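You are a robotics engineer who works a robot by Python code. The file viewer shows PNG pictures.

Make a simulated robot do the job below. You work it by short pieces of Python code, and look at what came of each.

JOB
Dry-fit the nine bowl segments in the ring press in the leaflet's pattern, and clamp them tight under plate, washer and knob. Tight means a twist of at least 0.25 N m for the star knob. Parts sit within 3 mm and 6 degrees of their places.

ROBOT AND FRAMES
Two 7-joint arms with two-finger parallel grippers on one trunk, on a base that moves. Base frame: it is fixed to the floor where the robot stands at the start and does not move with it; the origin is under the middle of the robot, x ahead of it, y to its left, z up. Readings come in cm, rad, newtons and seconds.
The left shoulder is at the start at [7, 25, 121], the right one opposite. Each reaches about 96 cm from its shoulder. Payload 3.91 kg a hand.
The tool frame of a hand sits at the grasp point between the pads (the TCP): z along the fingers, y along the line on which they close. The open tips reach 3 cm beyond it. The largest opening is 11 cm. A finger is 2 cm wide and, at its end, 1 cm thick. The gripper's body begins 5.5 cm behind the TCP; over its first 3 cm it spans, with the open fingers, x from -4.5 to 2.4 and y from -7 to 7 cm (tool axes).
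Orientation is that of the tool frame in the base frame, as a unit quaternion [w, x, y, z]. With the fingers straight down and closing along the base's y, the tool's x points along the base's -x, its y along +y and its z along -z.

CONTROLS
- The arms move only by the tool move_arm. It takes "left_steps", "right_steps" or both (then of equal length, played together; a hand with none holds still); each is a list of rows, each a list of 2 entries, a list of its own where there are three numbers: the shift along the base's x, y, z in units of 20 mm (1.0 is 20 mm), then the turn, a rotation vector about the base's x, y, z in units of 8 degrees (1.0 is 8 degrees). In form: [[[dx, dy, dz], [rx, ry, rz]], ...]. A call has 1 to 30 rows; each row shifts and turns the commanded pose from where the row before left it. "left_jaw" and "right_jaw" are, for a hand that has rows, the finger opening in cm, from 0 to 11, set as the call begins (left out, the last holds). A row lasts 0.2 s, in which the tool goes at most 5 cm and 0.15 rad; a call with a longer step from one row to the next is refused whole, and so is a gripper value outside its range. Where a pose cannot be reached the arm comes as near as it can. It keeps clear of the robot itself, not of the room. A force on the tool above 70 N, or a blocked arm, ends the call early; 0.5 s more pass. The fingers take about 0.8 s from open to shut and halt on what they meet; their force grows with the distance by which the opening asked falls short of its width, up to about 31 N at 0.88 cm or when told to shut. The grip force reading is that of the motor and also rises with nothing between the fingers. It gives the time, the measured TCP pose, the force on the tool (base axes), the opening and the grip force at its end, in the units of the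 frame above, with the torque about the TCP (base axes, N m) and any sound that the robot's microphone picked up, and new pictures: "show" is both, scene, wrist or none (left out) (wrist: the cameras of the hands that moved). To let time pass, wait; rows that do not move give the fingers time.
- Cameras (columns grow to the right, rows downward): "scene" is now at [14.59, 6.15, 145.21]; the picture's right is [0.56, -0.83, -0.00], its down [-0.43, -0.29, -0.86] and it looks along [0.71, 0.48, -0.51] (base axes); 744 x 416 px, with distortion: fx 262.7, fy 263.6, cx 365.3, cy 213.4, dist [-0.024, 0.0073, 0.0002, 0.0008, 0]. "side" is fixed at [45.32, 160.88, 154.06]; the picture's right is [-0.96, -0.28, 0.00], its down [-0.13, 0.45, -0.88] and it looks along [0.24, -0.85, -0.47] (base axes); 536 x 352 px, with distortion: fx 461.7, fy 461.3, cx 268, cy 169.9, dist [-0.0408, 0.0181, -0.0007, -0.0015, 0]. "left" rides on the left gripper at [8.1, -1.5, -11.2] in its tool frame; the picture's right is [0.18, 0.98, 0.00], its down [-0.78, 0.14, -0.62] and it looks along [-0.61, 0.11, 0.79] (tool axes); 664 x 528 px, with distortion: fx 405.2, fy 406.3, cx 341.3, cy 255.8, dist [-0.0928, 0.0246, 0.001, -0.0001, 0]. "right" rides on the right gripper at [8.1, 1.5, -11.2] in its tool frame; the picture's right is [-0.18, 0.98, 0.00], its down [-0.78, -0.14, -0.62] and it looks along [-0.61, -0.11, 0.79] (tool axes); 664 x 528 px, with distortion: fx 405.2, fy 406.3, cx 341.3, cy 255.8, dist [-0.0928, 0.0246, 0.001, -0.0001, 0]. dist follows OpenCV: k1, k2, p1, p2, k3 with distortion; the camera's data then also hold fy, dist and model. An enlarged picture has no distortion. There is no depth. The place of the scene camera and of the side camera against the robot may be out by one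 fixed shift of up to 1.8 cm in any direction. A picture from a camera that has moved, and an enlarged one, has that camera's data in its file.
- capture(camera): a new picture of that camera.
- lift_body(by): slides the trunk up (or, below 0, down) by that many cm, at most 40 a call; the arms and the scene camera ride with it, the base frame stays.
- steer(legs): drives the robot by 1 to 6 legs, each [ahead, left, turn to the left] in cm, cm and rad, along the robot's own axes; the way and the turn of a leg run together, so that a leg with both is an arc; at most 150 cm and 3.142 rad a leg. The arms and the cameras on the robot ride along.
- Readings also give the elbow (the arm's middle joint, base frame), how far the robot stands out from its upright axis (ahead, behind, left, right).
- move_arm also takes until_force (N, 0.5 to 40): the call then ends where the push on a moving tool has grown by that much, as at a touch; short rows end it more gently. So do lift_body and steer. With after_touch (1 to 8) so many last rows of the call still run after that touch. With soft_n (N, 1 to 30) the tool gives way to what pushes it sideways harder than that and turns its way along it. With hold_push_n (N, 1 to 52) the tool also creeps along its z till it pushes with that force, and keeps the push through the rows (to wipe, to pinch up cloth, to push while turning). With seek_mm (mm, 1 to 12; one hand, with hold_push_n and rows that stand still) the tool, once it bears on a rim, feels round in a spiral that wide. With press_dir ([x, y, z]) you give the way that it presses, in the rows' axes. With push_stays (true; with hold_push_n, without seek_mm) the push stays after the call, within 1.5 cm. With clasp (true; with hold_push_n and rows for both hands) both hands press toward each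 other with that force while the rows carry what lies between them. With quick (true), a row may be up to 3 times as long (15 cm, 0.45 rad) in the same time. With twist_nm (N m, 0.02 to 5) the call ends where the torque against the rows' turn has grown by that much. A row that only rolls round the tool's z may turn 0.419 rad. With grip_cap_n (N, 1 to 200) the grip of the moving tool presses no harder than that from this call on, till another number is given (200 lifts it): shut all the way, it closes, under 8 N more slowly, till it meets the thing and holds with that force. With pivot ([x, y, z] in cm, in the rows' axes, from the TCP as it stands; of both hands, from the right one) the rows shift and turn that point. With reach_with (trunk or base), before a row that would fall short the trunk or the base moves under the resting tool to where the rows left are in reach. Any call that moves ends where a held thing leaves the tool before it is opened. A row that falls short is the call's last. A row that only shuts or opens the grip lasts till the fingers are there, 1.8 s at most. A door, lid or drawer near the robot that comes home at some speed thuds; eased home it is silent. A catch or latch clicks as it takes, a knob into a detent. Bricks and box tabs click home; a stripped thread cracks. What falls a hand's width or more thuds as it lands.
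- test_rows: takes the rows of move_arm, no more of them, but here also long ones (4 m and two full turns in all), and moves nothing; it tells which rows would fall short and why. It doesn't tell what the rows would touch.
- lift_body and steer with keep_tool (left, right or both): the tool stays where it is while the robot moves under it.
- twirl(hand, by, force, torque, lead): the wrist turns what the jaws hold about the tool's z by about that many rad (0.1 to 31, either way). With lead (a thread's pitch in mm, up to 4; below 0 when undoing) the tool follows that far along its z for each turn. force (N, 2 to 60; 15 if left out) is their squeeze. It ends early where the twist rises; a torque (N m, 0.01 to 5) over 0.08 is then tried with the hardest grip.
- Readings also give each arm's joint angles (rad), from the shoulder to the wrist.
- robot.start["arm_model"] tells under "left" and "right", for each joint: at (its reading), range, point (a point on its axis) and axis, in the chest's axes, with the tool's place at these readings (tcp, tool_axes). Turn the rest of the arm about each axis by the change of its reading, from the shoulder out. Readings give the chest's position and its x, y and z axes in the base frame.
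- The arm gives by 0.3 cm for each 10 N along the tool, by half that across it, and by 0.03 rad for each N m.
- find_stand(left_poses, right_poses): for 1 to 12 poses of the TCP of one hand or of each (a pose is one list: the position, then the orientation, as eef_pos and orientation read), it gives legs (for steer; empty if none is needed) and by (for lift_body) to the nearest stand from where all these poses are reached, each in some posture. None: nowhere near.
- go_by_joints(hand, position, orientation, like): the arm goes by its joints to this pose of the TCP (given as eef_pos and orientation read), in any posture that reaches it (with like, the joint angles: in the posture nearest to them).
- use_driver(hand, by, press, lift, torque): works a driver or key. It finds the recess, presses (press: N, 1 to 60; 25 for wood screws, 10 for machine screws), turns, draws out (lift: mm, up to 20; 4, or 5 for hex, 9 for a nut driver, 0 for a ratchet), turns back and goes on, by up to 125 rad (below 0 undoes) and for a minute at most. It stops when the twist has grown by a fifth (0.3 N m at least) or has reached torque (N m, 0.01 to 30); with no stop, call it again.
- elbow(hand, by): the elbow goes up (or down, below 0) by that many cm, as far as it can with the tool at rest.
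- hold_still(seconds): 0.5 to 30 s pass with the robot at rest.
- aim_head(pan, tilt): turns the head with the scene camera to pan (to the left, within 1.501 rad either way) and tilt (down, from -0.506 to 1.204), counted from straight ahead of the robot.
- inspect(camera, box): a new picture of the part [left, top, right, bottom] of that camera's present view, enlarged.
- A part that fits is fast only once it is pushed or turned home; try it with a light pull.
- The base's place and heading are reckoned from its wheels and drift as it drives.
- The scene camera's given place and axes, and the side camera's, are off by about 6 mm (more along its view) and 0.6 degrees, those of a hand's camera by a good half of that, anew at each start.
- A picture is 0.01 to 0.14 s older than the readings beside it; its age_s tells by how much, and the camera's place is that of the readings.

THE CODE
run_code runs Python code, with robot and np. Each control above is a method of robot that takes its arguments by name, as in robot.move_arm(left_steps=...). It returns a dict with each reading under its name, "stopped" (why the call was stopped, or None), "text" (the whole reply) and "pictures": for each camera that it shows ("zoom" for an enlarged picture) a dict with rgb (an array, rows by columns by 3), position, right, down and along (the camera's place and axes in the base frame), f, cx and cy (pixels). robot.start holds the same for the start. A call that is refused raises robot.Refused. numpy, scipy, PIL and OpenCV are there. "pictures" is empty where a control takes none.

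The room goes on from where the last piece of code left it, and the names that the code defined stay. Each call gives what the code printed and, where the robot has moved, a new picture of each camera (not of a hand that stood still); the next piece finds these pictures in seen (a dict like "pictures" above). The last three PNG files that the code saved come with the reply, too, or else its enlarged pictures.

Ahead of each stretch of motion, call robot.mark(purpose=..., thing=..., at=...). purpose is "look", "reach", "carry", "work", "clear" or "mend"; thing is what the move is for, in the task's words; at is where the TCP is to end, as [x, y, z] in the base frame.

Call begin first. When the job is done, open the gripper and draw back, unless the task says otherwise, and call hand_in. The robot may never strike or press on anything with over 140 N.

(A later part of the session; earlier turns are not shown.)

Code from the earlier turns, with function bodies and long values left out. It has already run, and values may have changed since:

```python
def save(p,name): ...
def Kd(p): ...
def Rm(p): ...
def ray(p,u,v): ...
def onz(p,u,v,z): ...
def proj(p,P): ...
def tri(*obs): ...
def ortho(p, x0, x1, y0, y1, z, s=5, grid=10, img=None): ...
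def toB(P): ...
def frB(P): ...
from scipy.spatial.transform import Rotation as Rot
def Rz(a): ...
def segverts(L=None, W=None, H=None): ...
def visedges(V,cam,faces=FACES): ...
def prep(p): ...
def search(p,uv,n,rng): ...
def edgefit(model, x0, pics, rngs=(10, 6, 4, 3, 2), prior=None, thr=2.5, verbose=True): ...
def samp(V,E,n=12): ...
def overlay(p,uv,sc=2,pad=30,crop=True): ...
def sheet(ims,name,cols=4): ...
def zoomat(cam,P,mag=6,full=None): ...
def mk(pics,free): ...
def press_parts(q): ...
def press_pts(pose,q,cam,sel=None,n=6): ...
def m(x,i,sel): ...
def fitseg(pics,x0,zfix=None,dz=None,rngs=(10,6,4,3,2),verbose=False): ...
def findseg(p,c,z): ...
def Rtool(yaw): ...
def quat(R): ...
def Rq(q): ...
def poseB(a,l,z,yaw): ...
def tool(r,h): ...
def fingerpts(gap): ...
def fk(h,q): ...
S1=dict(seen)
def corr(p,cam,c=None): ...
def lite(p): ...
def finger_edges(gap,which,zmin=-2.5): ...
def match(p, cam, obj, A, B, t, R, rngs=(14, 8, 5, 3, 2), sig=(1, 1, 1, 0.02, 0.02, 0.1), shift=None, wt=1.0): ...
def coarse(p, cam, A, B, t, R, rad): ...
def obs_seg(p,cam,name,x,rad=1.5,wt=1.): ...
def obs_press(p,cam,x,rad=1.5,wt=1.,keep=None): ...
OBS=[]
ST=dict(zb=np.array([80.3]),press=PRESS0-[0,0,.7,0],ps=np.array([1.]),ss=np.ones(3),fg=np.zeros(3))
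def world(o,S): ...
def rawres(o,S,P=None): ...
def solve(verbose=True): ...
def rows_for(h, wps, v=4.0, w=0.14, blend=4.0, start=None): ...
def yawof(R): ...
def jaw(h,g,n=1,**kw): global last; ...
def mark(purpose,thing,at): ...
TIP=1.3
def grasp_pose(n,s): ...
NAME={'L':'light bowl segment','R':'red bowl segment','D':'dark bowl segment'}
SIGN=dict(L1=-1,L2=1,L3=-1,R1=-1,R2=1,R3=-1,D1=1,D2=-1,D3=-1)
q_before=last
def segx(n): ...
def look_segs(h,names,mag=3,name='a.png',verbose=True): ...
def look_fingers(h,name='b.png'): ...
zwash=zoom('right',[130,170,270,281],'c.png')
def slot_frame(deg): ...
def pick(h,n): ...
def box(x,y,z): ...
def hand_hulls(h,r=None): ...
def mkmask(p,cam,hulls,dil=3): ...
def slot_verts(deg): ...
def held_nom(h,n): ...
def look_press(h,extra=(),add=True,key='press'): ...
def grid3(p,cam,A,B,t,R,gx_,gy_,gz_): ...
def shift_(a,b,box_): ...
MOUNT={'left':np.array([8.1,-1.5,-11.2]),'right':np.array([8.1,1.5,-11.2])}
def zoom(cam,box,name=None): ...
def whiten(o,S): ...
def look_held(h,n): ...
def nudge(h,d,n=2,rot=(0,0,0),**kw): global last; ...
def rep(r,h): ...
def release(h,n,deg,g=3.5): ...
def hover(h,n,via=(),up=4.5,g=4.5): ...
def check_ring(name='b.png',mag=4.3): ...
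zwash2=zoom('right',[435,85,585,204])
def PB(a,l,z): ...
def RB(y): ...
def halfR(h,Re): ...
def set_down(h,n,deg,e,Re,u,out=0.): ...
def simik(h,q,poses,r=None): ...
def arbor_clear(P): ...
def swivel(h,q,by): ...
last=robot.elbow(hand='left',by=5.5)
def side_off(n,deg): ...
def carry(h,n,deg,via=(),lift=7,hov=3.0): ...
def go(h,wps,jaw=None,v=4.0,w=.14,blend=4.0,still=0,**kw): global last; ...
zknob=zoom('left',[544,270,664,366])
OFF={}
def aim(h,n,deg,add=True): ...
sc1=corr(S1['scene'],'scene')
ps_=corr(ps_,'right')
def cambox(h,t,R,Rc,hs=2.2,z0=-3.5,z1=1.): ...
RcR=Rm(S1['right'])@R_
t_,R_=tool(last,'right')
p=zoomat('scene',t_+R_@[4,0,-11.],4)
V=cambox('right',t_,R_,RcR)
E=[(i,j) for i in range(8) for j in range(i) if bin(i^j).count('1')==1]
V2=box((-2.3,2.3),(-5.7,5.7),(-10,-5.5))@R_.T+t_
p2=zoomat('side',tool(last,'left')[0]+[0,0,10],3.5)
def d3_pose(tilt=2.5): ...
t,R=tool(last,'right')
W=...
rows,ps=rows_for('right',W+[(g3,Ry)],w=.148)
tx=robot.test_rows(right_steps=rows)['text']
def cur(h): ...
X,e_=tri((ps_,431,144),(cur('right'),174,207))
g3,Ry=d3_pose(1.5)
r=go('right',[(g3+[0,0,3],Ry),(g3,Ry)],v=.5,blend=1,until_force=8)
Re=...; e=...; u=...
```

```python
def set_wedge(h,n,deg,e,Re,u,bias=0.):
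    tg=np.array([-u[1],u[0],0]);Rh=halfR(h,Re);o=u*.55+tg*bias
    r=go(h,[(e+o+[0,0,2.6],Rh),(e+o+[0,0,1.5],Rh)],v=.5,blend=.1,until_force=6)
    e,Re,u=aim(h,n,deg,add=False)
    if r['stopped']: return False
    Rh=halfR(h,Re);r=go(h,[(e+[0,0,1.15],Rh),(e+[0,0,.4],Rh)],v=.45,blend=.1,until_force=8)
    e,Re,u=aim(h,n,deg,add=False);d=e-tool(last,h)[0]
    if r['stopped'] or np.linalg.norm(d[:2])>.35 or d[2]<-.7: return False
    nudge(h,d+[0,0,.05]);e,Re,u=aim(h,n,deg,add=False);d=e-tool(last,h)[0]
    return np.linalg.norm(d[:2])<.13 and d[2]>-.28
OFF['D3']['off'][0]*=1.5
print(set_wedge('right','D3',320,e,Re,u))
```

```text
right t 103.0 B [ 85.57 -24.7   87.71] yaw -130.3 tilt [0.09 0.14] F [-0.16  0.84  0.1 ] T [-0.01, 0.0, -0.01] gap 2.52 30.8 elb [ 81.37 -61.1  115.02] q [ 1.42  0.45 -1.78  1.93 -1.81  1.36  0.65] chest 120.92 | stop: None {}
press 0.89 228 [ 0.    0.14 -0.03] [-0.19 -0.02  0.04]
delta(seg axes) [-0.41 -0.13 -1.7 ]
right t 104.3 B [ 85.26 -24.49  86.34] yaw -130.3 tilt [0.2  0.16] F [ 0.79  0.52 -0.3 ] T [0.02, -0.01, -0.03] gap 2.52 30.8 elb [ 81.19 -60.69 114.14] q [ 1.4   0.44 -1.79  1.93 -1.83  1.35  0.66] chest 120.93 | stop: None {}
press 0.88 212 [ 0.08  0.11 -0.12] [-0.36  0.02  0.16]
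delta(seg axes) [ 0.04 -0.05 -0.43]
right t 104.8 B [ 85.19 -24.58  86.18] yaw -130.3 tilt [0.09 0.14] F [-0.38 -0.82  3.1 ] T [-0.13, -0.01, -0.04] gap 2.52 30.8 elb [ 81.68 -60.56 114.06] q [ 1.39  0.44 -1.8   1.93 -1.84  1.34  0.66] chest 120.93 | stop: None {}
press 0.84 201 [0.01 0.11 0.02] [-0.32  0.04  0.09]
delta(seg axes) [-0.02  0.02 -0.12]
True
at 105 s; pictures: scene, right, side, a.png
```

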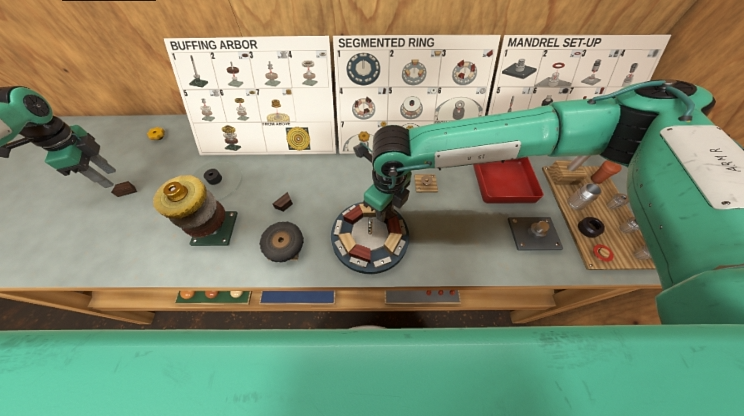

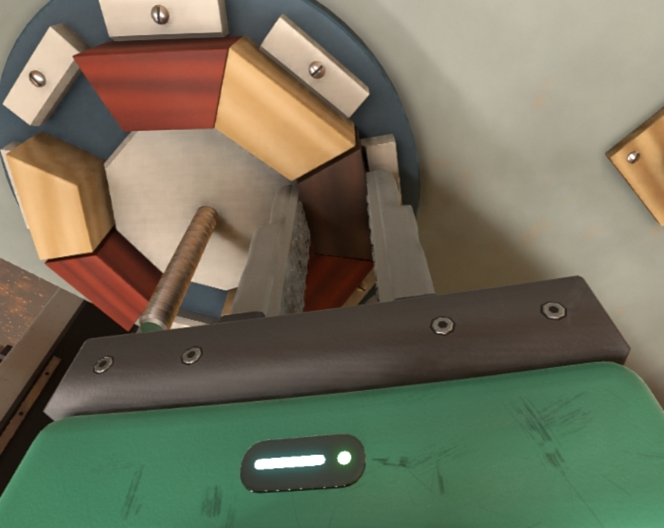

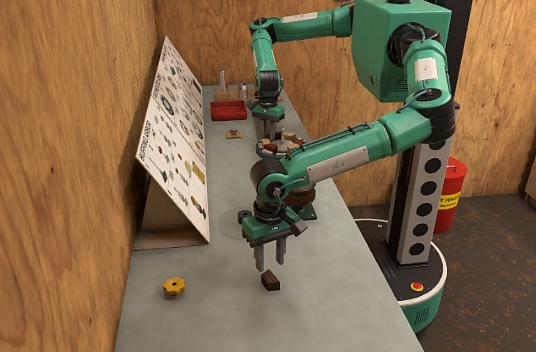

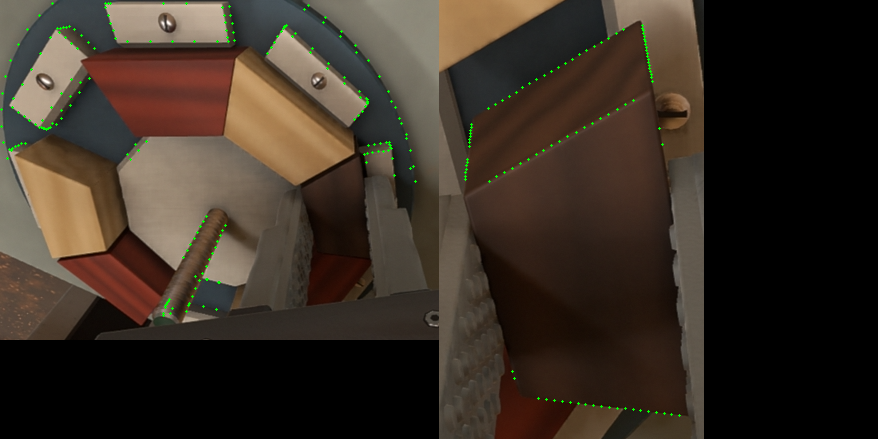

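```python
def circ(c,r,ang): return np.c_[c[0]+r*np.cos(ang),c[1]+r*np.sin(ang),np.full(len(ang),c[2])]
ANG=np.linspace(0,2*np.pi,48,endpoint=False)
def fitring(pics,c,rs,rngs=(8,5,3,2),prior=None,name='a.png'):
    def m(x,i,sel):
        return proj(pics[i],np.concatenate([circ(x[:3],r,ANG) for r in x[3:]])),proj(pics[i],np.concatenate([circ(x[:3],r,ANG+.01) for r in x[3:]])),1
    x=edgefit(m,np.r_[c,rs],pics,rngs=rngs,prior=prior)
    sheet([overlay(p,m(x,i,1)[0],1.5,30) for i,p in enumerate(pics)],name);return x
w1=corr(zwash,'right');w2=corr(zwash2,'right');ws=corr(zoom('scene',[365,148,489,218]),'scene')
c,e_=tri((w1,312,358),(sc1,427,182));print(toB(c),e_,np.linalg.norm(onz(w1,186,345,c[2])-onz(w1,438,375,c[2])))
WASH=fitring([w1,w2,ws],c,[1.5],rngs=(20,12,8,5,3));print(toB(WASH[:3]),WASH[3:],'hole',np.linalg.norm(onz(w1,263,355,WASH[2])-onz(w1,359,368,WASH[2])))
hs=corr(zoom('scene',[155,145,279,215]),'scene');ks=corr(zoom('scene',[95,100,219,170]),'scene')
sheet([hs['rgb'],ks['rgb'],zknob['rgb'],zwash2['rgb']],'b.png',2);save(ws,'c.png')
```

```text
[ 96.71 -37.41  80.95] [0.04, 0.04] 3.2938617769517156
 fit: n 144 med 0.93
[ 96.87 -37.02  81.6 ] [1.56] hole 1.2130019982110307
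at 105 s; pictures: a.png, b.png, c.png
```

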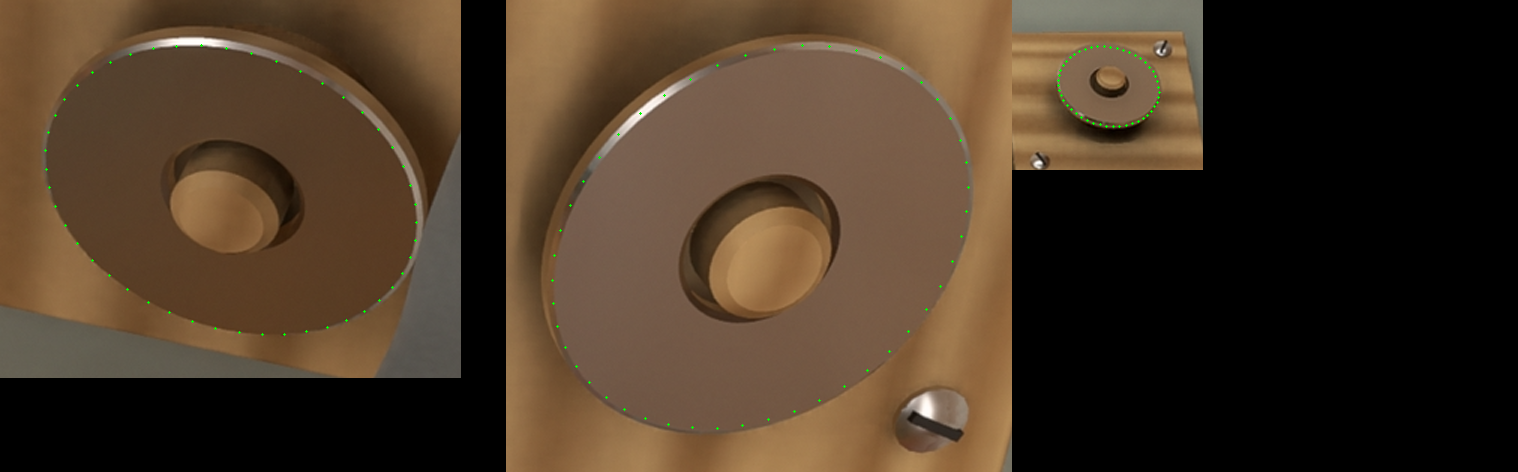

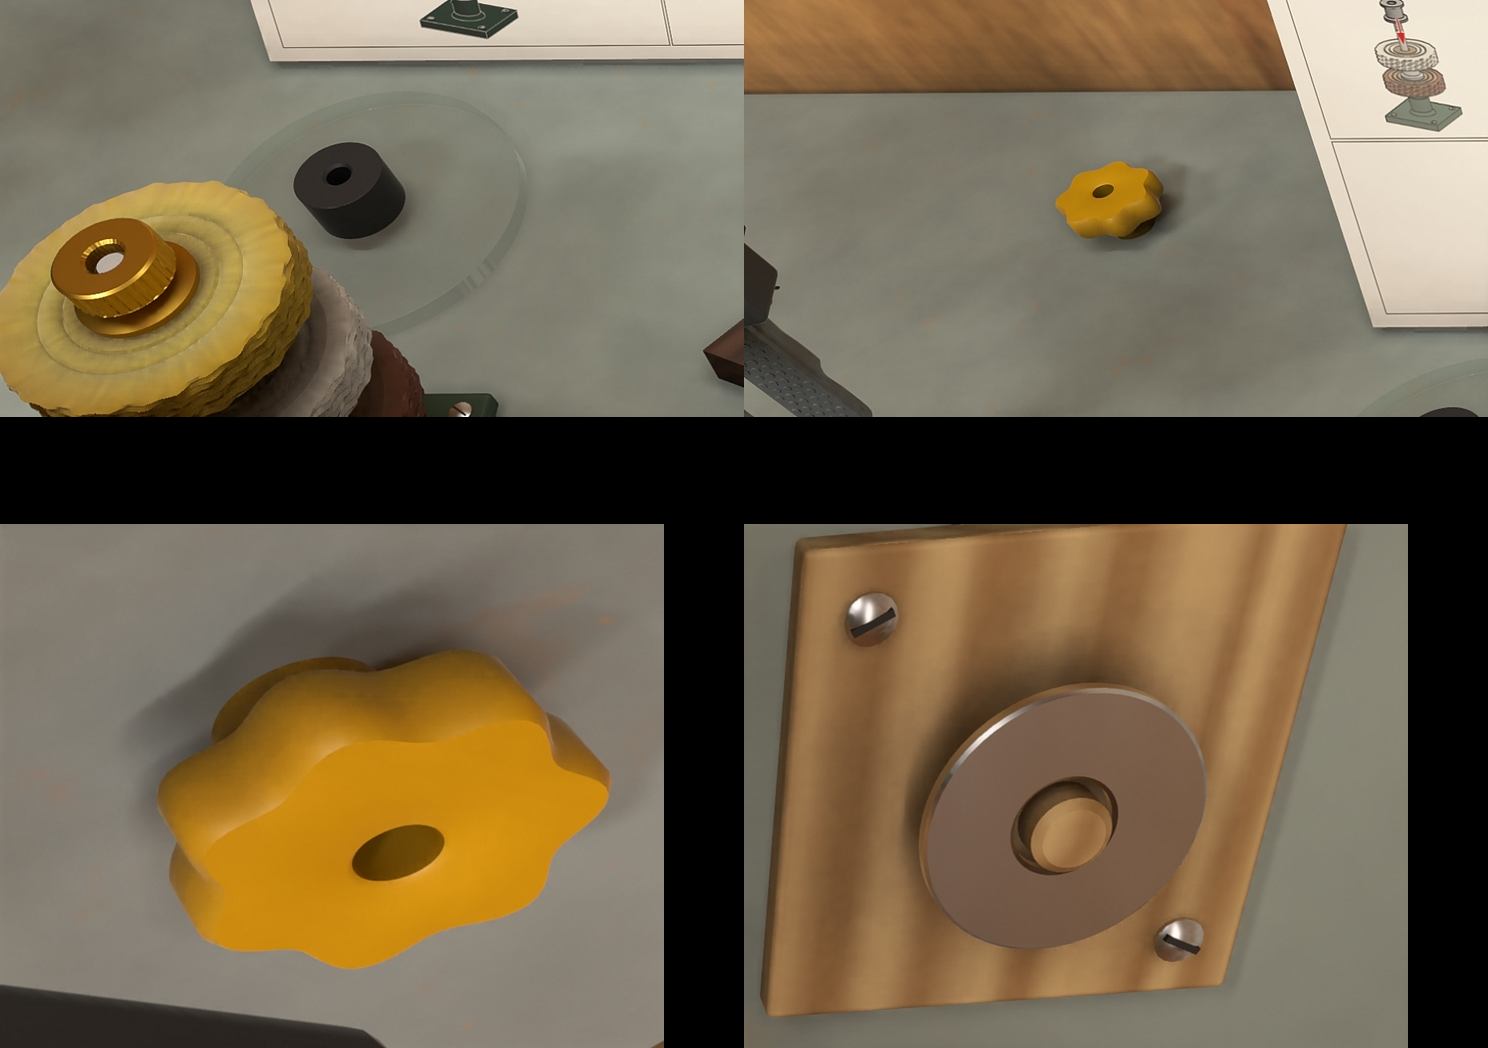

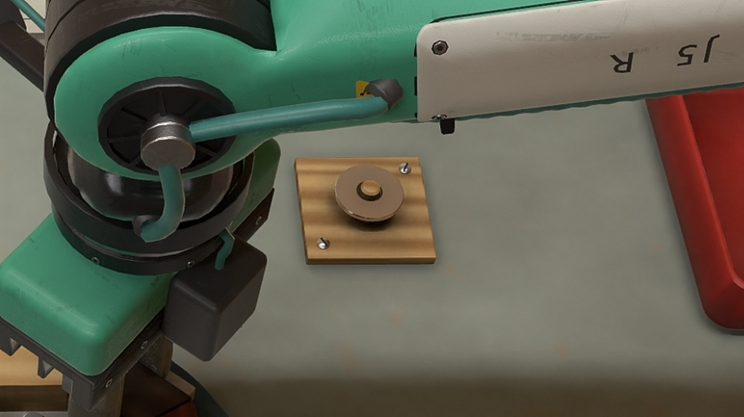

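```python
release('right','D3',320);t,R=tool(last,'right');gw=WASH[:3]+[0,0,3-.5]
mark('reach','washer',gw);go('right',[(t+[0,0,5],None),(gw+[0,0,6],RB(-100)),(gw+[0,0,4],RB(-100))],jaw=4.4,blend=2.5)
check_ring();look_segs('left',['D2'],verbose=False,name='c.png')
zk_l=corr(zknob,'left')
if pick('left','D2'):
    carry('left','D2',200,lift=7,via=[(PB(97,34,97),RB(-70)),(PB(97,10,98),RB(-70)),(PB(75.5,-21,96.5),RB(-70))]);e,Re,u=aim('left','D2',200)
```

```text
right t 105.4 B [ 85.13 -24.63  86.02] yaw -130.2 tilt [0.11 0.03] F [-1.14 -0.58 -0.2 ] T [0.01, 0.0, 0.03] gap 3.51 0.1 elb [ 81.24 -60.59 114.03] q [ 1.39  0.44 -1.8   1.92 -1.84  1.34  0.66] chest 120.92 | stop: None {'left_mean force': [-0.34, -0.14, -0.17], 'right_mean force': [-0.09, -0.53, 1.23]}
 rows 8 arbor 39.5 elbow l -67.6 ikerr 0.00
right t 107.5 B [ 96.93 -37.02  88.24] yaw -99.8 tilt [-0.46 -0.11] F [ 0.42 -0.52 -0.5 ] T [0.0, 0.01, 0.03] gap 4.43 0.2 elb [ 78.07 -67.95 116.95] q [ 1.47  0.64 -1.78  1.7  -1.69  1.31 -0.33] chest 120.82 | stop: None {}
D2 1.0 [ 0.02 -0.05 -0.09 -0.    0.    0.  ]
left t 108.6 B [95.77 47.9  84.19] yaw -70.8 tilt [-0.34 -0.31] F [-0.86  0.28 -0.5 ] T [0.01, -0.02, 0.03] gap 4.0 0.0 elb [ 61.14  41.01 115.63] q [ 1.25  1.19 -1.58  1.06  1.62 -1.24 -1.38] chest 120.81 | stop: None {}
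left t 109.3 B [95.77 47.86 84.24] yaw -70.8 tilt [-0.16  0.01] F [ 0.01 -0.22  0.4 ] T [0.01, -0.02, -0.03] gap 2.48 30.3 elb [ 61.16  40.97 115.68] q [ 1.25  1.19 -1.58  1.06  1.62 -1.24 -1.37] chest 120.81 | stop: None {'left_mean force': [0.0, -0.04, 0.21], 'right_mean force': [-0.07, -0.25, 0.12]}
 rows 25 arbor 13.0 elbow l 12.8 ikerr 0.00
left t 115.4 B [ 74.42 -22.84  89.16] yaw -70.2 tilt [0.09 0.24] F [-0.24 -0.99  0.4 ] T [-0.02, 0.05, 0.02] gap 2.48 31.1 elb [ 83.22  12.76 111.23] q [ 1.33  0.26 -1.72  2.1   1.26 -1.52  0.65] chest 120.99 | stop: None {}
press 0.89 169 [ 0.02 -0.   -0.19] [ 0.15  0.4  -0.07]
press 0.89 170 [ 0.02 -0.   -0.12] [-0.01 -0.04 -0.04]
held 0.58 off(seg axes) [0.03 0.05 0.03] [-0.02  0.02  0.  ]
delta(seg axes) [-0.52  0.19 -3.29]
at 115 s; pictures: scene, right, left, side, b.png, c.png, a.png
```

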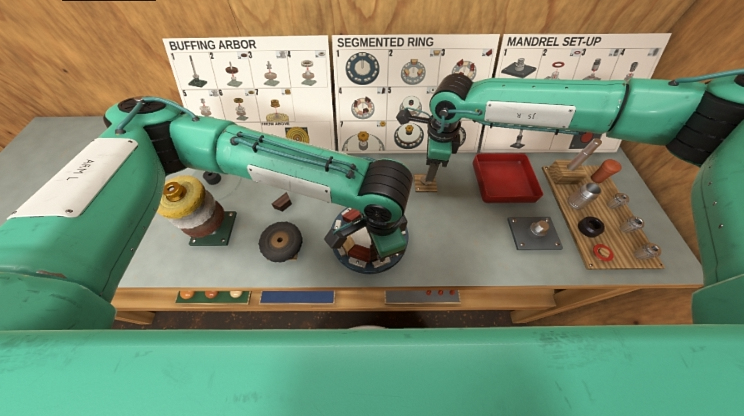

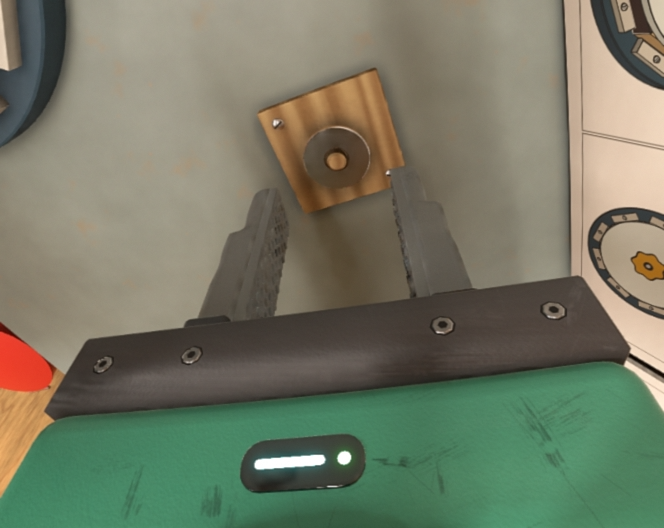

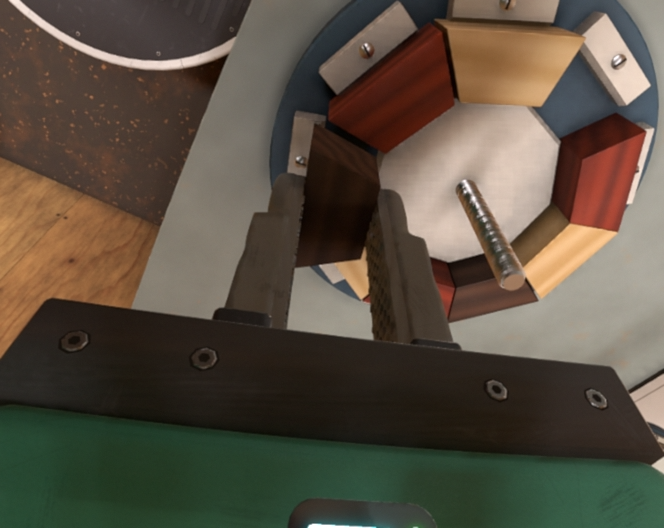

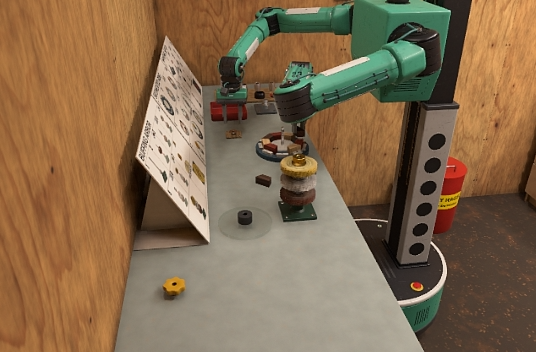

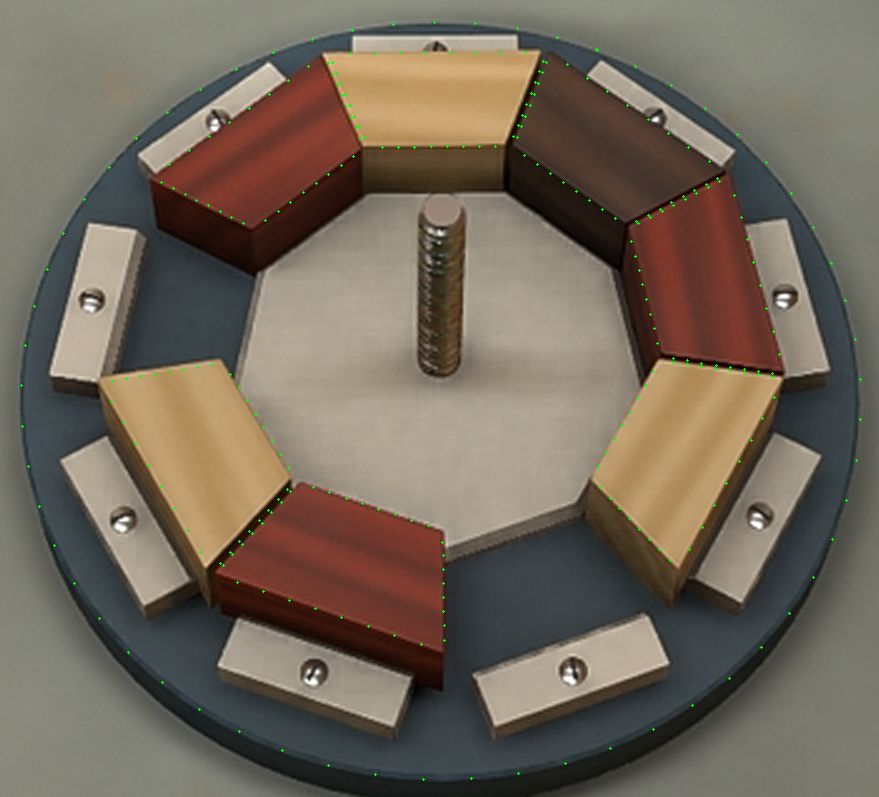

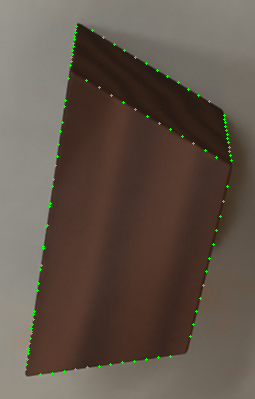

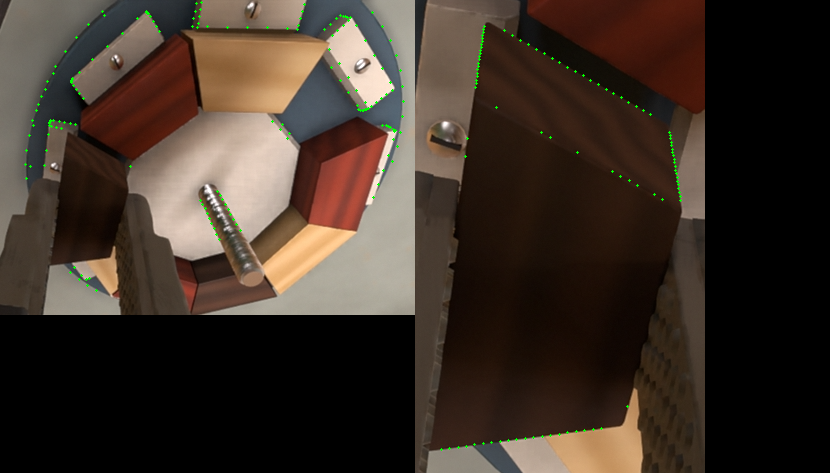

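```python
if set_wedge('left','D2',200,e,Re,u):
    release('left','D2',200);hover('left','D1',up=9.5,via=[(PB(83,-12,95.5),RB(-58))],g=4.0)
    check_ring();look_segs('left',['D1'],verbose=False,name='c.png')
```

```text
left t 117.8 B [ 74.42 -23.09  87.33] yaw -70.1 tilt [0.09 0.24] F [0.22 0.23 0.1 ] T [-0.02, 0.01, -0.03] gap 2.48 30.6 elb [ 83.08  12.76 109.91] q [ 1.3   0.25 -1.75  2.08  1.22 -1.5   0.64] chest 120.99 | stop: None {}
press 0.91 143 [-0.04  0.01  0.04] [ 0.28  0.06 -0.03]
delta(seg axes) [-0.55 -0.07 -1.31]
left t 119.0 B [ 74.95 -22.76  86.41] yaw -70.8 tilt [-0.09 -0.24] F [ 0.18 -0.08 -0.2 ] T [0.01, -0.04, 0.04] gap 2.48 30.7 elb [ 82.93  13.33 109.66] q [ 1.29  0.27 -1.76  2.07  1.2  -1.48  0.61] chest 120.99 | stop: None {}
press 0.86 141 [0.09 0.05 0.02] [0.14 0.11 0.01]
delta(seg axes) [-0.08  0.06 -0.41]
left t 119.8 B [ 75.02 -22.95  86.08] yaw -70.8 tilt [-0.17 -0.15] F [0.53 0.2  2.4 ] T [0.08, 0.06, 0.0] gap 2.48 30.7 elb [ 82.57  13.31 109.51] q [ 1.28  0.26 -1.76  2.06  1.2  -1.48  0.61] chest 121.0 | stop: None {}
press 0.8 125 [ 0.06 -0.1   0.01] [ 0.15  0.17 -0.11]
delta(seg axes) [ 0.   -0.01 -0.09]
left t 120.5 B [ 74.98 -22.74  86.05] yaw -70.7 tilt [-0.08 -0.08] F [ 0.23 -0.22 -0.9 ] T [0.0, 0.02, -0.02] gap 3.5 0.0 elb [ 82.83  13.16 109.75] q [ 1.28  0.27 -1.76  2.06  1.2  -1.48  0.61] chest 120.99 | stop: None {'left_mean force': [-0.1, 0.21, 1.25], 'right_mean force': [-0.08, 0.15, -0.11]}
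 rows 12 arbor 12.6 elbow l 13.3 ikerr 0.00
left t 123.9 B [90.15  1.69 88.72] yaw -42.5 tilt [0.38 0.16] F [-0.11  0.71  0.  ] T [0.01, 0.02, 0.01] gap 3.99 0.0 elb [ 72.06  33.5  114.39] q [ 1.33  0.86 -1.63  1.95  1.32 -1.41  0.38] chest 120.91 | stop: None {}
D1 0.91 [-0.   -0.07 -0.09 -0.   -0.    0.  ]
at 124 s; pictures: scene, left, side, a.png, b.png, c.png
```

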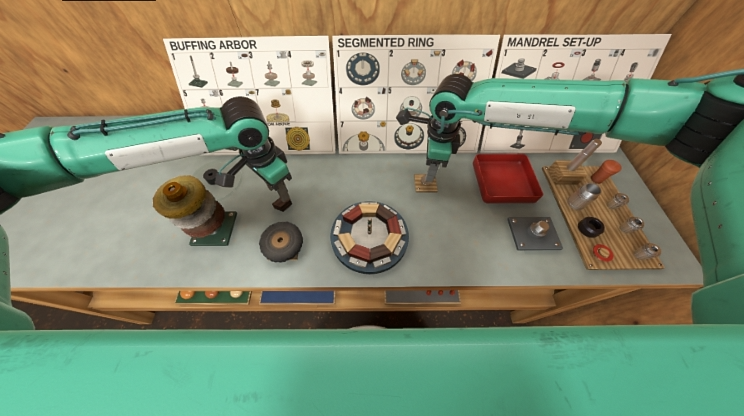

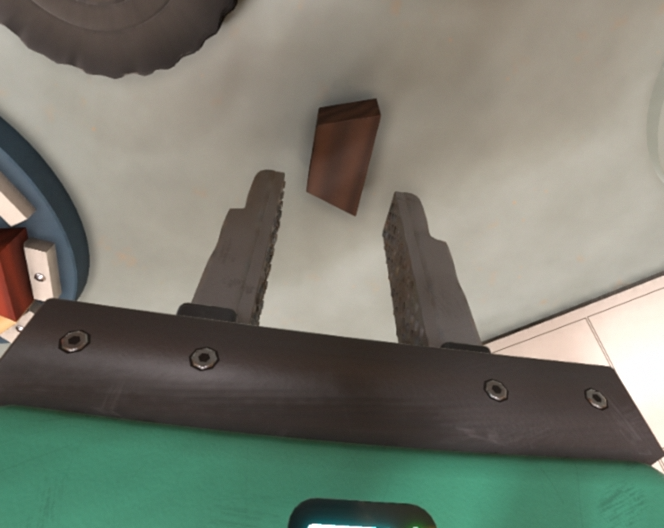

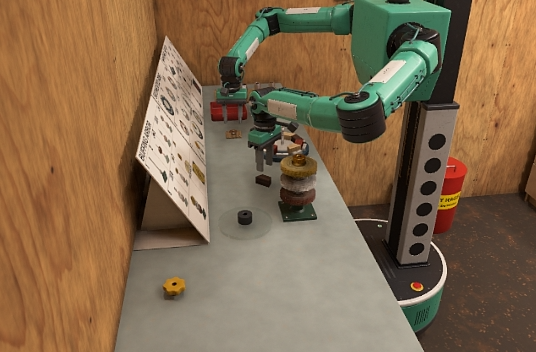

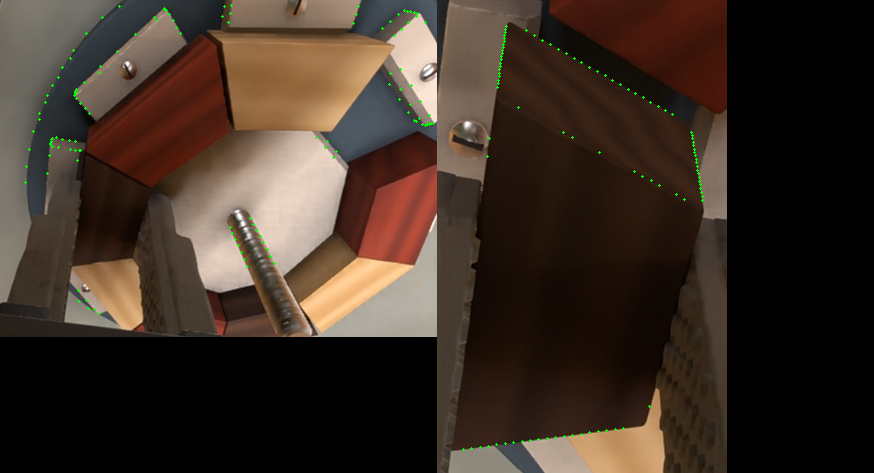

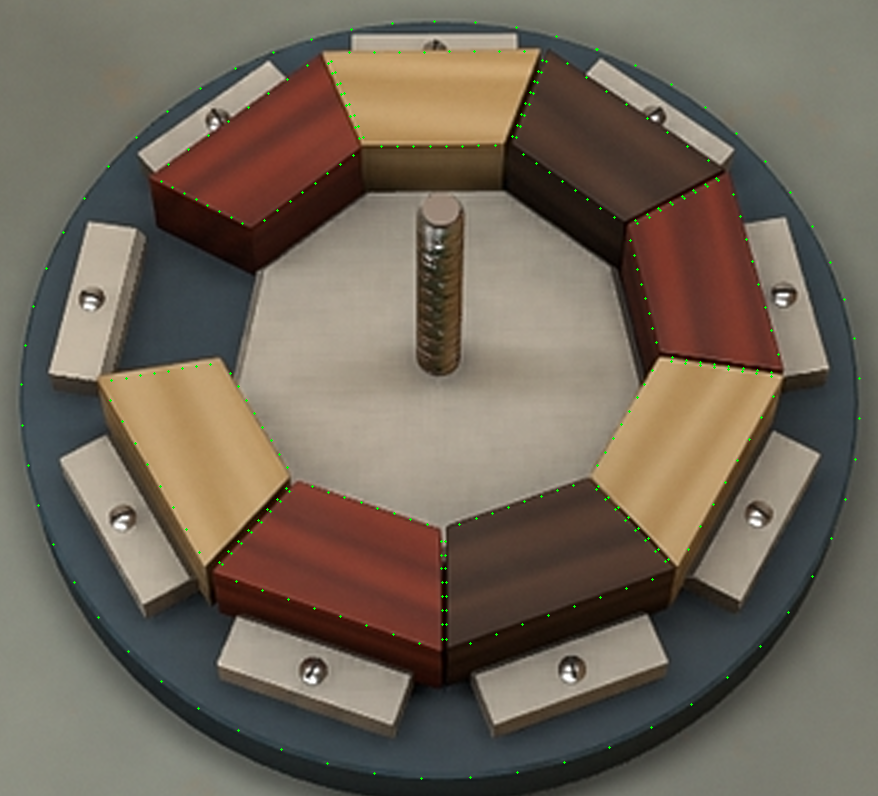

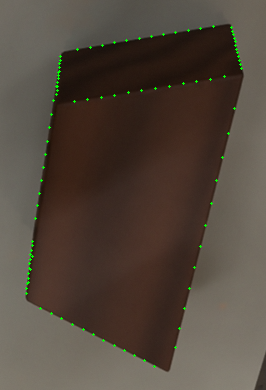

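```python
def set_wedge(h,n,deg,e,Re,u,bias=0.,out=.55):
    tg=np.array([-u[1],u[0],0]);Rh=halfR(h,Re);o=u*out+tg*bias
    r=go(h,[(e+o+[0,0,2.6],Rh),(e+o+[0,0,1.6],Rh)],v=.5,blend=.1,until_force=6)
    e,Re,u=aim(h,n,deg,add=False)
    if r['stopped']: return False
    Rh=halfR(h,Re);r=go(h,[(e+[0,0,1.2],Rh),(e+[0,0,.4],Rh)],v=.45,blend=.1,until_force=8)
    e,Re,u=aim(h,n,deg,add=False);d=e-tool(last,h)[0]
    if r['stopped'] or np.linalg.norm(d[:2])>.35 or d[2]<-.7: return False
    nudge(h,d+[0,0,.05]);e,Re,u=aim(h,n,deg,add=False);d=e-tool(last,h)[0]
    return np.linalg.norm(d[:2])<.13 and d[2]>-.28
if pick('left','D1'):
    carry('left','D1',80,lift=7);e,Re,u=aim('left','D1',80)
    print(set_wedge('left','D1',80,e,Re,u,bias=-.03,out=.8))
```

```text
left t 125.2 B [90.45  1.67 84.17] yaw -42.6 tilt [-0.06 -0.1 ] F [-0.36 -0.06 -0.6 ] T [0.01, 0.01, 0.01] gap 3.99 0.0 elb [ 71.96  33.04 112.49] q [ 1.27  0.84 -1.67  1.9   1.27 -1.34  0.36] chest 120.9 | stop: None {}
left t 125.7 B [90.44  1.71 84.17] yaw -42.6 tilt [-0.06 -0.1 ] F [ 0.11 -0.49 -0.1 ] T [-0.01, 0.01, 0.04] gap 2.48 31.2 elb [ 71.96  33.04 112.49] q [ 1.27  0.84 -1.67  1.9   1.27 -1.34  0.36] chest 120.9 | stop: None {'left_mean force': [-0.17, -0.06, 0.16], 'right_mean force': [-0.04, 0.21, 0.24]}
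 rows 9 arbor 10.3 elbow l 22.4 ikerr 0.00
left t 128.6 B [ 81.99 -14.33  88.93] yaw -10.3 tilt [-0.03 -0.11] F [-0.45  0.21 -0.1 ] T [0.0, -0.03, 0.02] gap 2.48 31.4 elb [ 79.3   22.41 110.57] q [ 1.28  0.52 -1.62  2.07  1.25 -1.52  1.39] chest 120.91 | stop: None {}
press 0.89 92 [ 0.19  0.09 -0.15] [ 0.7   0.52 -0.04]
press 0.87 89 [ 0.17  0.08 -0.15] [0.91 0.67 0.04]
held 0.66 off(seg axes) [-0.01  0.15  0.07] [-0.23 -0.02 -0.02]
delta(seg axes) [-0.71 -0.06 -3.12]
left t 129.9 B [ 81.83 -14.33  87.51] yaw -10.3 tilt [-0.03 -0.11] F [-0.29 -0.64  0.8 ] T [0.01, -0.02, -0.02] gap 2.48 31.4 elb [ 79.21  22.43 109.37] q [ 1.25  0.52 -1.64  2.05  1.22 -1.5   1.38] chest 120.91 | stop: None {}
press 0.85 81 [-0.07  0.01 -0.12] [1.35 0.79 0.15]
delta(seg axes) [-0.79  0.   -1.68]
left t 131.5 B [ 81.71 -15.08  86.14] yaw -10.3 tilt [-0.03 -0.11] F [-0.86  0.28  0.  ] T [0.01, -0.01, 0.0] gap 2.48 30.6 elb [ 79.44  21.76 109.18] q [ 1.23  0.49 -1.65  2.03  1.2  -1.49  1.39] chest 120.91 | stop: None {}
press 0.72 70 [-0.01  0.01 -0.46] [2.11 2.2  0.03]
delta(seg axes) [-0.02 -0.03 -0.65]
left t 132.1 B [ 81.8  -14.98  86.04] yaw -10.3 tilt [ 0.11 -0.03] F [ 0.29  3.28 10.1 ] T [0.08, 0.08, -0.03] gap 2.48 30.9 elb [ 79.19  21.81 109.18] q [ 1.23  0.49 -1.65  2.03  1.19 -1.49  1.38] chest 120.94 | stop: None {}
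press 0.72 69 [ 0.03  0.13 -0.35] [ 2.21  2.01 -0.08]
delta(seg axes) [-0.02  0.02 -0.44]
False
at 132 s; pictures: scene, left, side, a.png
```

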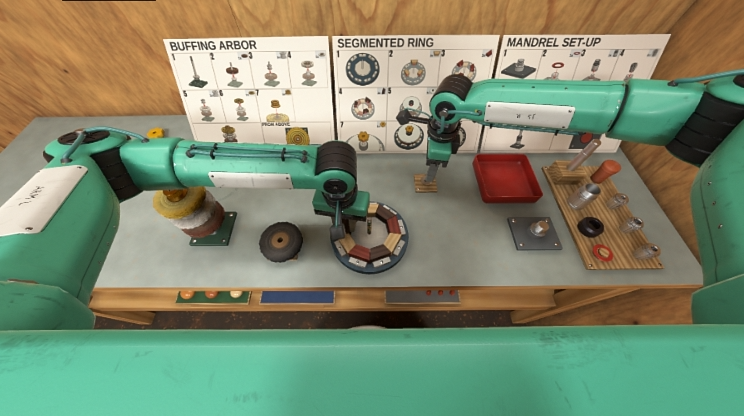

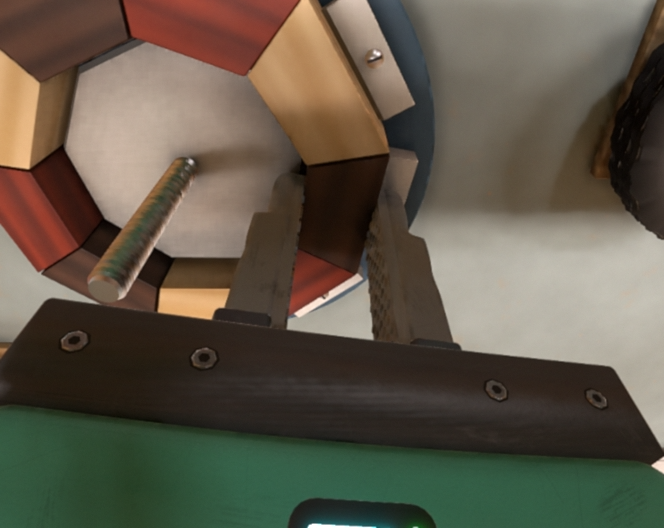

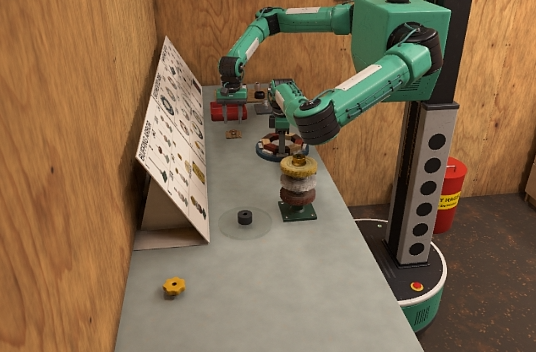

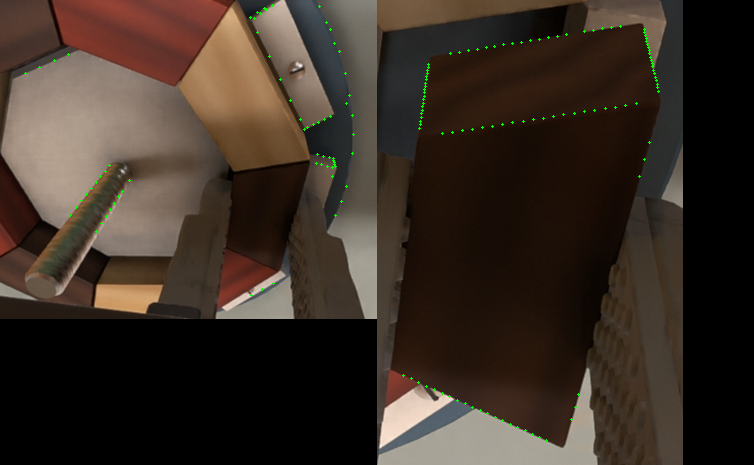

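```python
OBS.pop();solve(False)
pl1=dict(S1['left']);t_,R_=tool(q_before,'left');pl1['position']=t_+R_@MOUNT['left'];pl1=corr(pl1,'left')
HUB,e_=tri((hs,339,174),(pl1,375.5,210));print(toB(HUB),e_,toB(ST['press'][:3]),ST['zb'])
gp=np.r_[HUB[:2],ST['zb'][0]+4.3]
release('left','D1',80);t,R=tool(last,'left');mark('reach','plate',gp)
go('left',[(t+[0,0,7],None),(PB(96,3,95),RB(-35)),(PB(99.5,20,95),RB(-60)),(gp+[0,0,4.5],RB(-65))],jaw=5.4,blend=2.5)
check_ring()
hz=corr(zoomat('left',HUB,3),'left');HB=fitring([hz,hs],HUB,[2.0],rngs=(15,10,6,4,3));print(toB(HB[:3]),HB[3:])
```

```text
[98.52 22.93 83.47] [0.1, 0.1] [ 80.53 -20.92  81.71] [79.96]
left t 133.2 B [ 81.87 -15.16  85.97] yaw -10.3 tilt [-0.14 -0.07] F [-0.4   1.28 -0.4 ] T [-0.02, 0.04, 0.02] gap 3.48 0.0 elb [ 79.19  21.81 109.18] q [ 1.23  0.49 -1.65  2.03  1.19 -1.49  1.38] chest 120.96 | stop: None {'left_mean force': [0.17, -0.2, 0.14], 'right_mean force': [-0.14, -0.06, 0.03]}
 rows 16 arbor 11.3 elbow l 21.7 ikerr 0.00
left t 137.4 B [98.47 23.   88.6 ] yaw -65.2 tilt [ 0.32 -0.16] F [-0.21 -0.45  0.  ] T [0.02, 0.03, -0.04] gap 5.38 0.0 elb [ 65.53  39.04 115.98] q [ 1.33  1.07 -1.57  1.57  1.45 -1.35 -0.63] chest 120.89 | stop: None {}
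 fit: n 96 med 0.22
[98.68 23.01 83.41] [1.98]
at 137 s; pictures: scene, left, side, b.png, a.png
```

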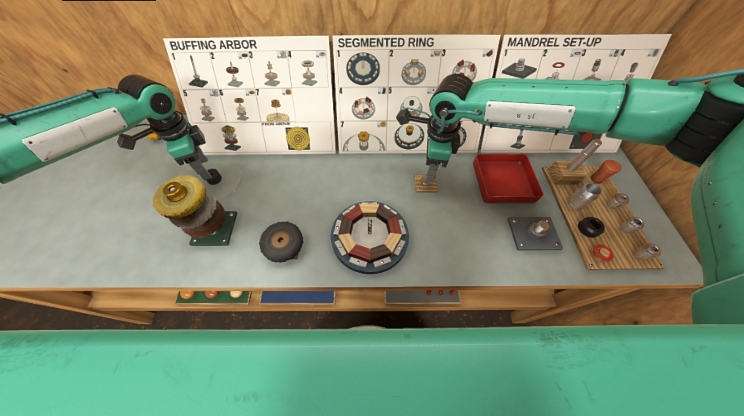

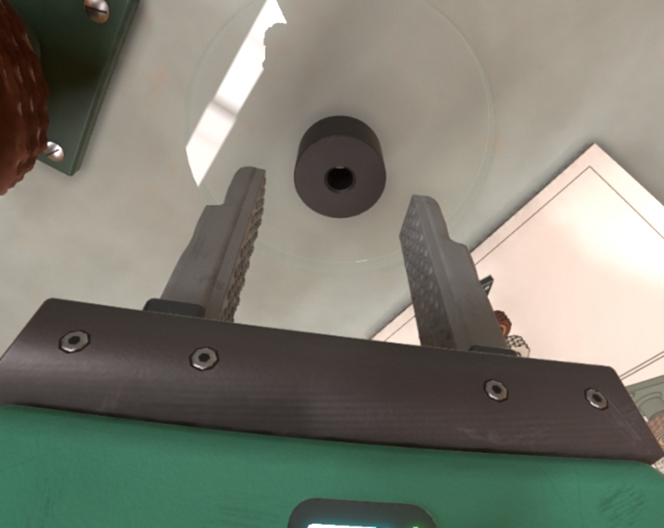

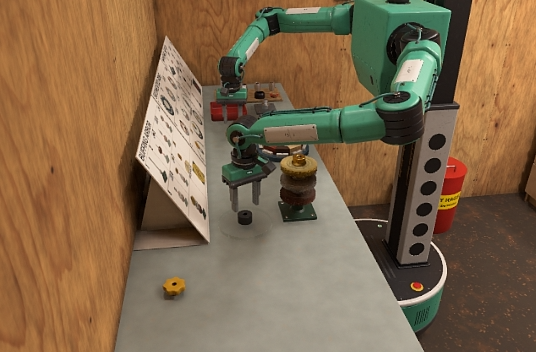

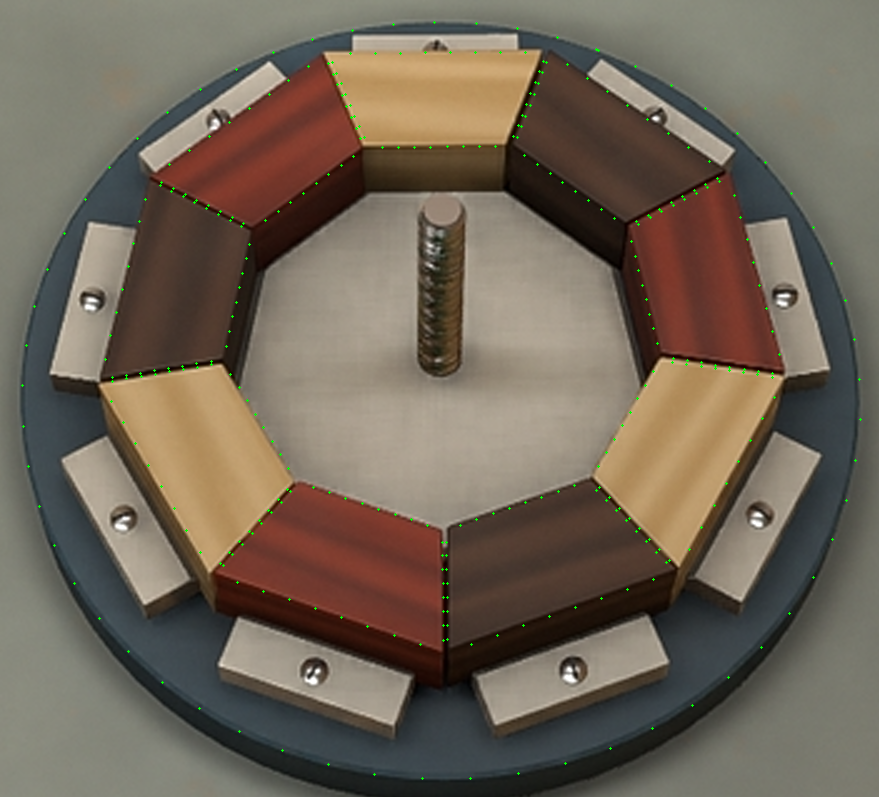

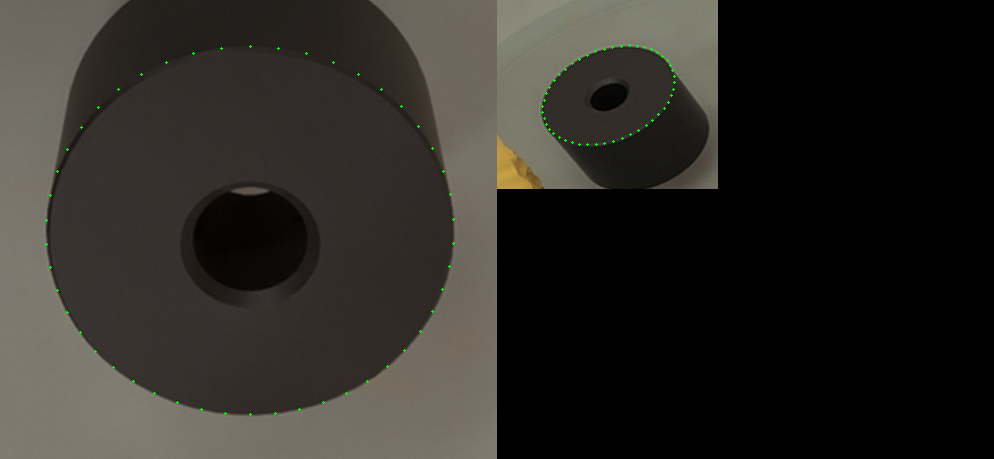

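```python
zring=zoomat('scene',ST['press'][:3]+[0,0,1],4.3)
gp=np.r_[HB[:2],ST['zb'][0]+4.5]
r=go('left',[(gp,halfR('left',RB(-65)))],v=2.5);jaw('left',0)
assert 3.6<last['left_finger_gap']<4.15
STUD=ST['press'][:3]+[0,0,7.32];t,R=tool(last,'left');mark('carry','plate',ST['press'][:3]+[0,0,2.4+4.5])
go('left',[(t+PB(.8,0,10),None),(PB(99.5,6,96),RB(-65)),(STUD+[0,0,7],RB(-65)),(STUD+[0,0,5.3],RB(-65))],blend=3)
def held_ring(h,zt,rs,name='a.png',mag=3,rngs=(15,10,6,4,3),zs=.1,rsig=.01):
    t,R=tool(last,h);p=zoomat(h,t+R@[0,0,zt],mag);mkmask(p,h,hand_hulls(h),3);pc=corr(p,h)
    def m(x,i,sel):
        f=lambda a:proj(pc,np.concatenate([circ(x[:3],r,a) for r in x[3:]])@R.T+t);return f(ANG),f(ANG+.01),1
    x0=np.r_[0,0,zt,rs];A=np.concatenate([circ(x0,r,ANG) for r in rs]);B=np.concatenate([circ(x0,r,ANG+.01) for r in rs])
    x0[:3]+=grid3(p,h,A,B,t,R,np.arange(-.5,.51,.03),np.arange(-.3,.31,.03),np.arange(-.2,.21,.1))@R
    x=edgefit(m,x0,[pc],rngs=rngs[2:],prior=lambda x:np.repeat(np.r_[(x[2]-zt)/zs,(x[3:]-rs)/rsig]*.1,25))
    sheet([overlay(p,m(x,0,1)[0],1.5,60)],name);print('held ring (tool)',x);return x
hb=held_ring('left',1.05,[1.98])
save(zoomat('side',STUD,6),'b.png');save(zoomat('scene',STUD,6),'c.png')
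```

```text
left t 138.6 B [98.66 23.09 84.36] yaw -65.2 tilt [ 0.32 -0.16] F [0.38 0.59 0.2 ] T [-0.02, -0.02, 0.03] gap 5.38 0.1 elb [ 66.07  38.09 114.27] q [ 1.26  1.05 -1.58  1.52  1.42 -1.28 -0.64] chest 120.89 | stop: None {}
left t 139.5 B [98.62 22.97 84.48] yaw -65.1 tilt [-0.24  0.24] F [ 0.77 -0.24  0.1 ] T [-0.01, 0.12, 0.02] gap 3.96 30.8 elb [ 66.35  37.87 114.17] q [ 1.26  1.04 -1.58  1.52  1.42 -1.29 -0.63] chest 120.89 | stop: None {'left_mean force': [0.19, 0.2, 0.81], 'right_mean force': [0.02, 0.02, -0.06]}
 rows 18 arbor 12.5 elbow l 16.1 ikerr 0.00
left t 143.7 B [ 80.5  -21.26  94.4 ] yaw -65.1 tilt [-0.16 -0.16] F [-0.15  0.4  -2.1 ] T [0.0, -0.01, 0.0] gap 3.96 30.7 elb [ 83.1   15.78 113.68] q [ 1.38  0.34 -1.59  2.04  1.37 -1.58  0.57] chest 120.86 | stop: None {}
 fit: n 86 med 0.07
held ring (tool) [-0.1   0.02  1.12  1.98]
at 144 s; pictures: scene, left, side, a.png, b.png, c.png
```

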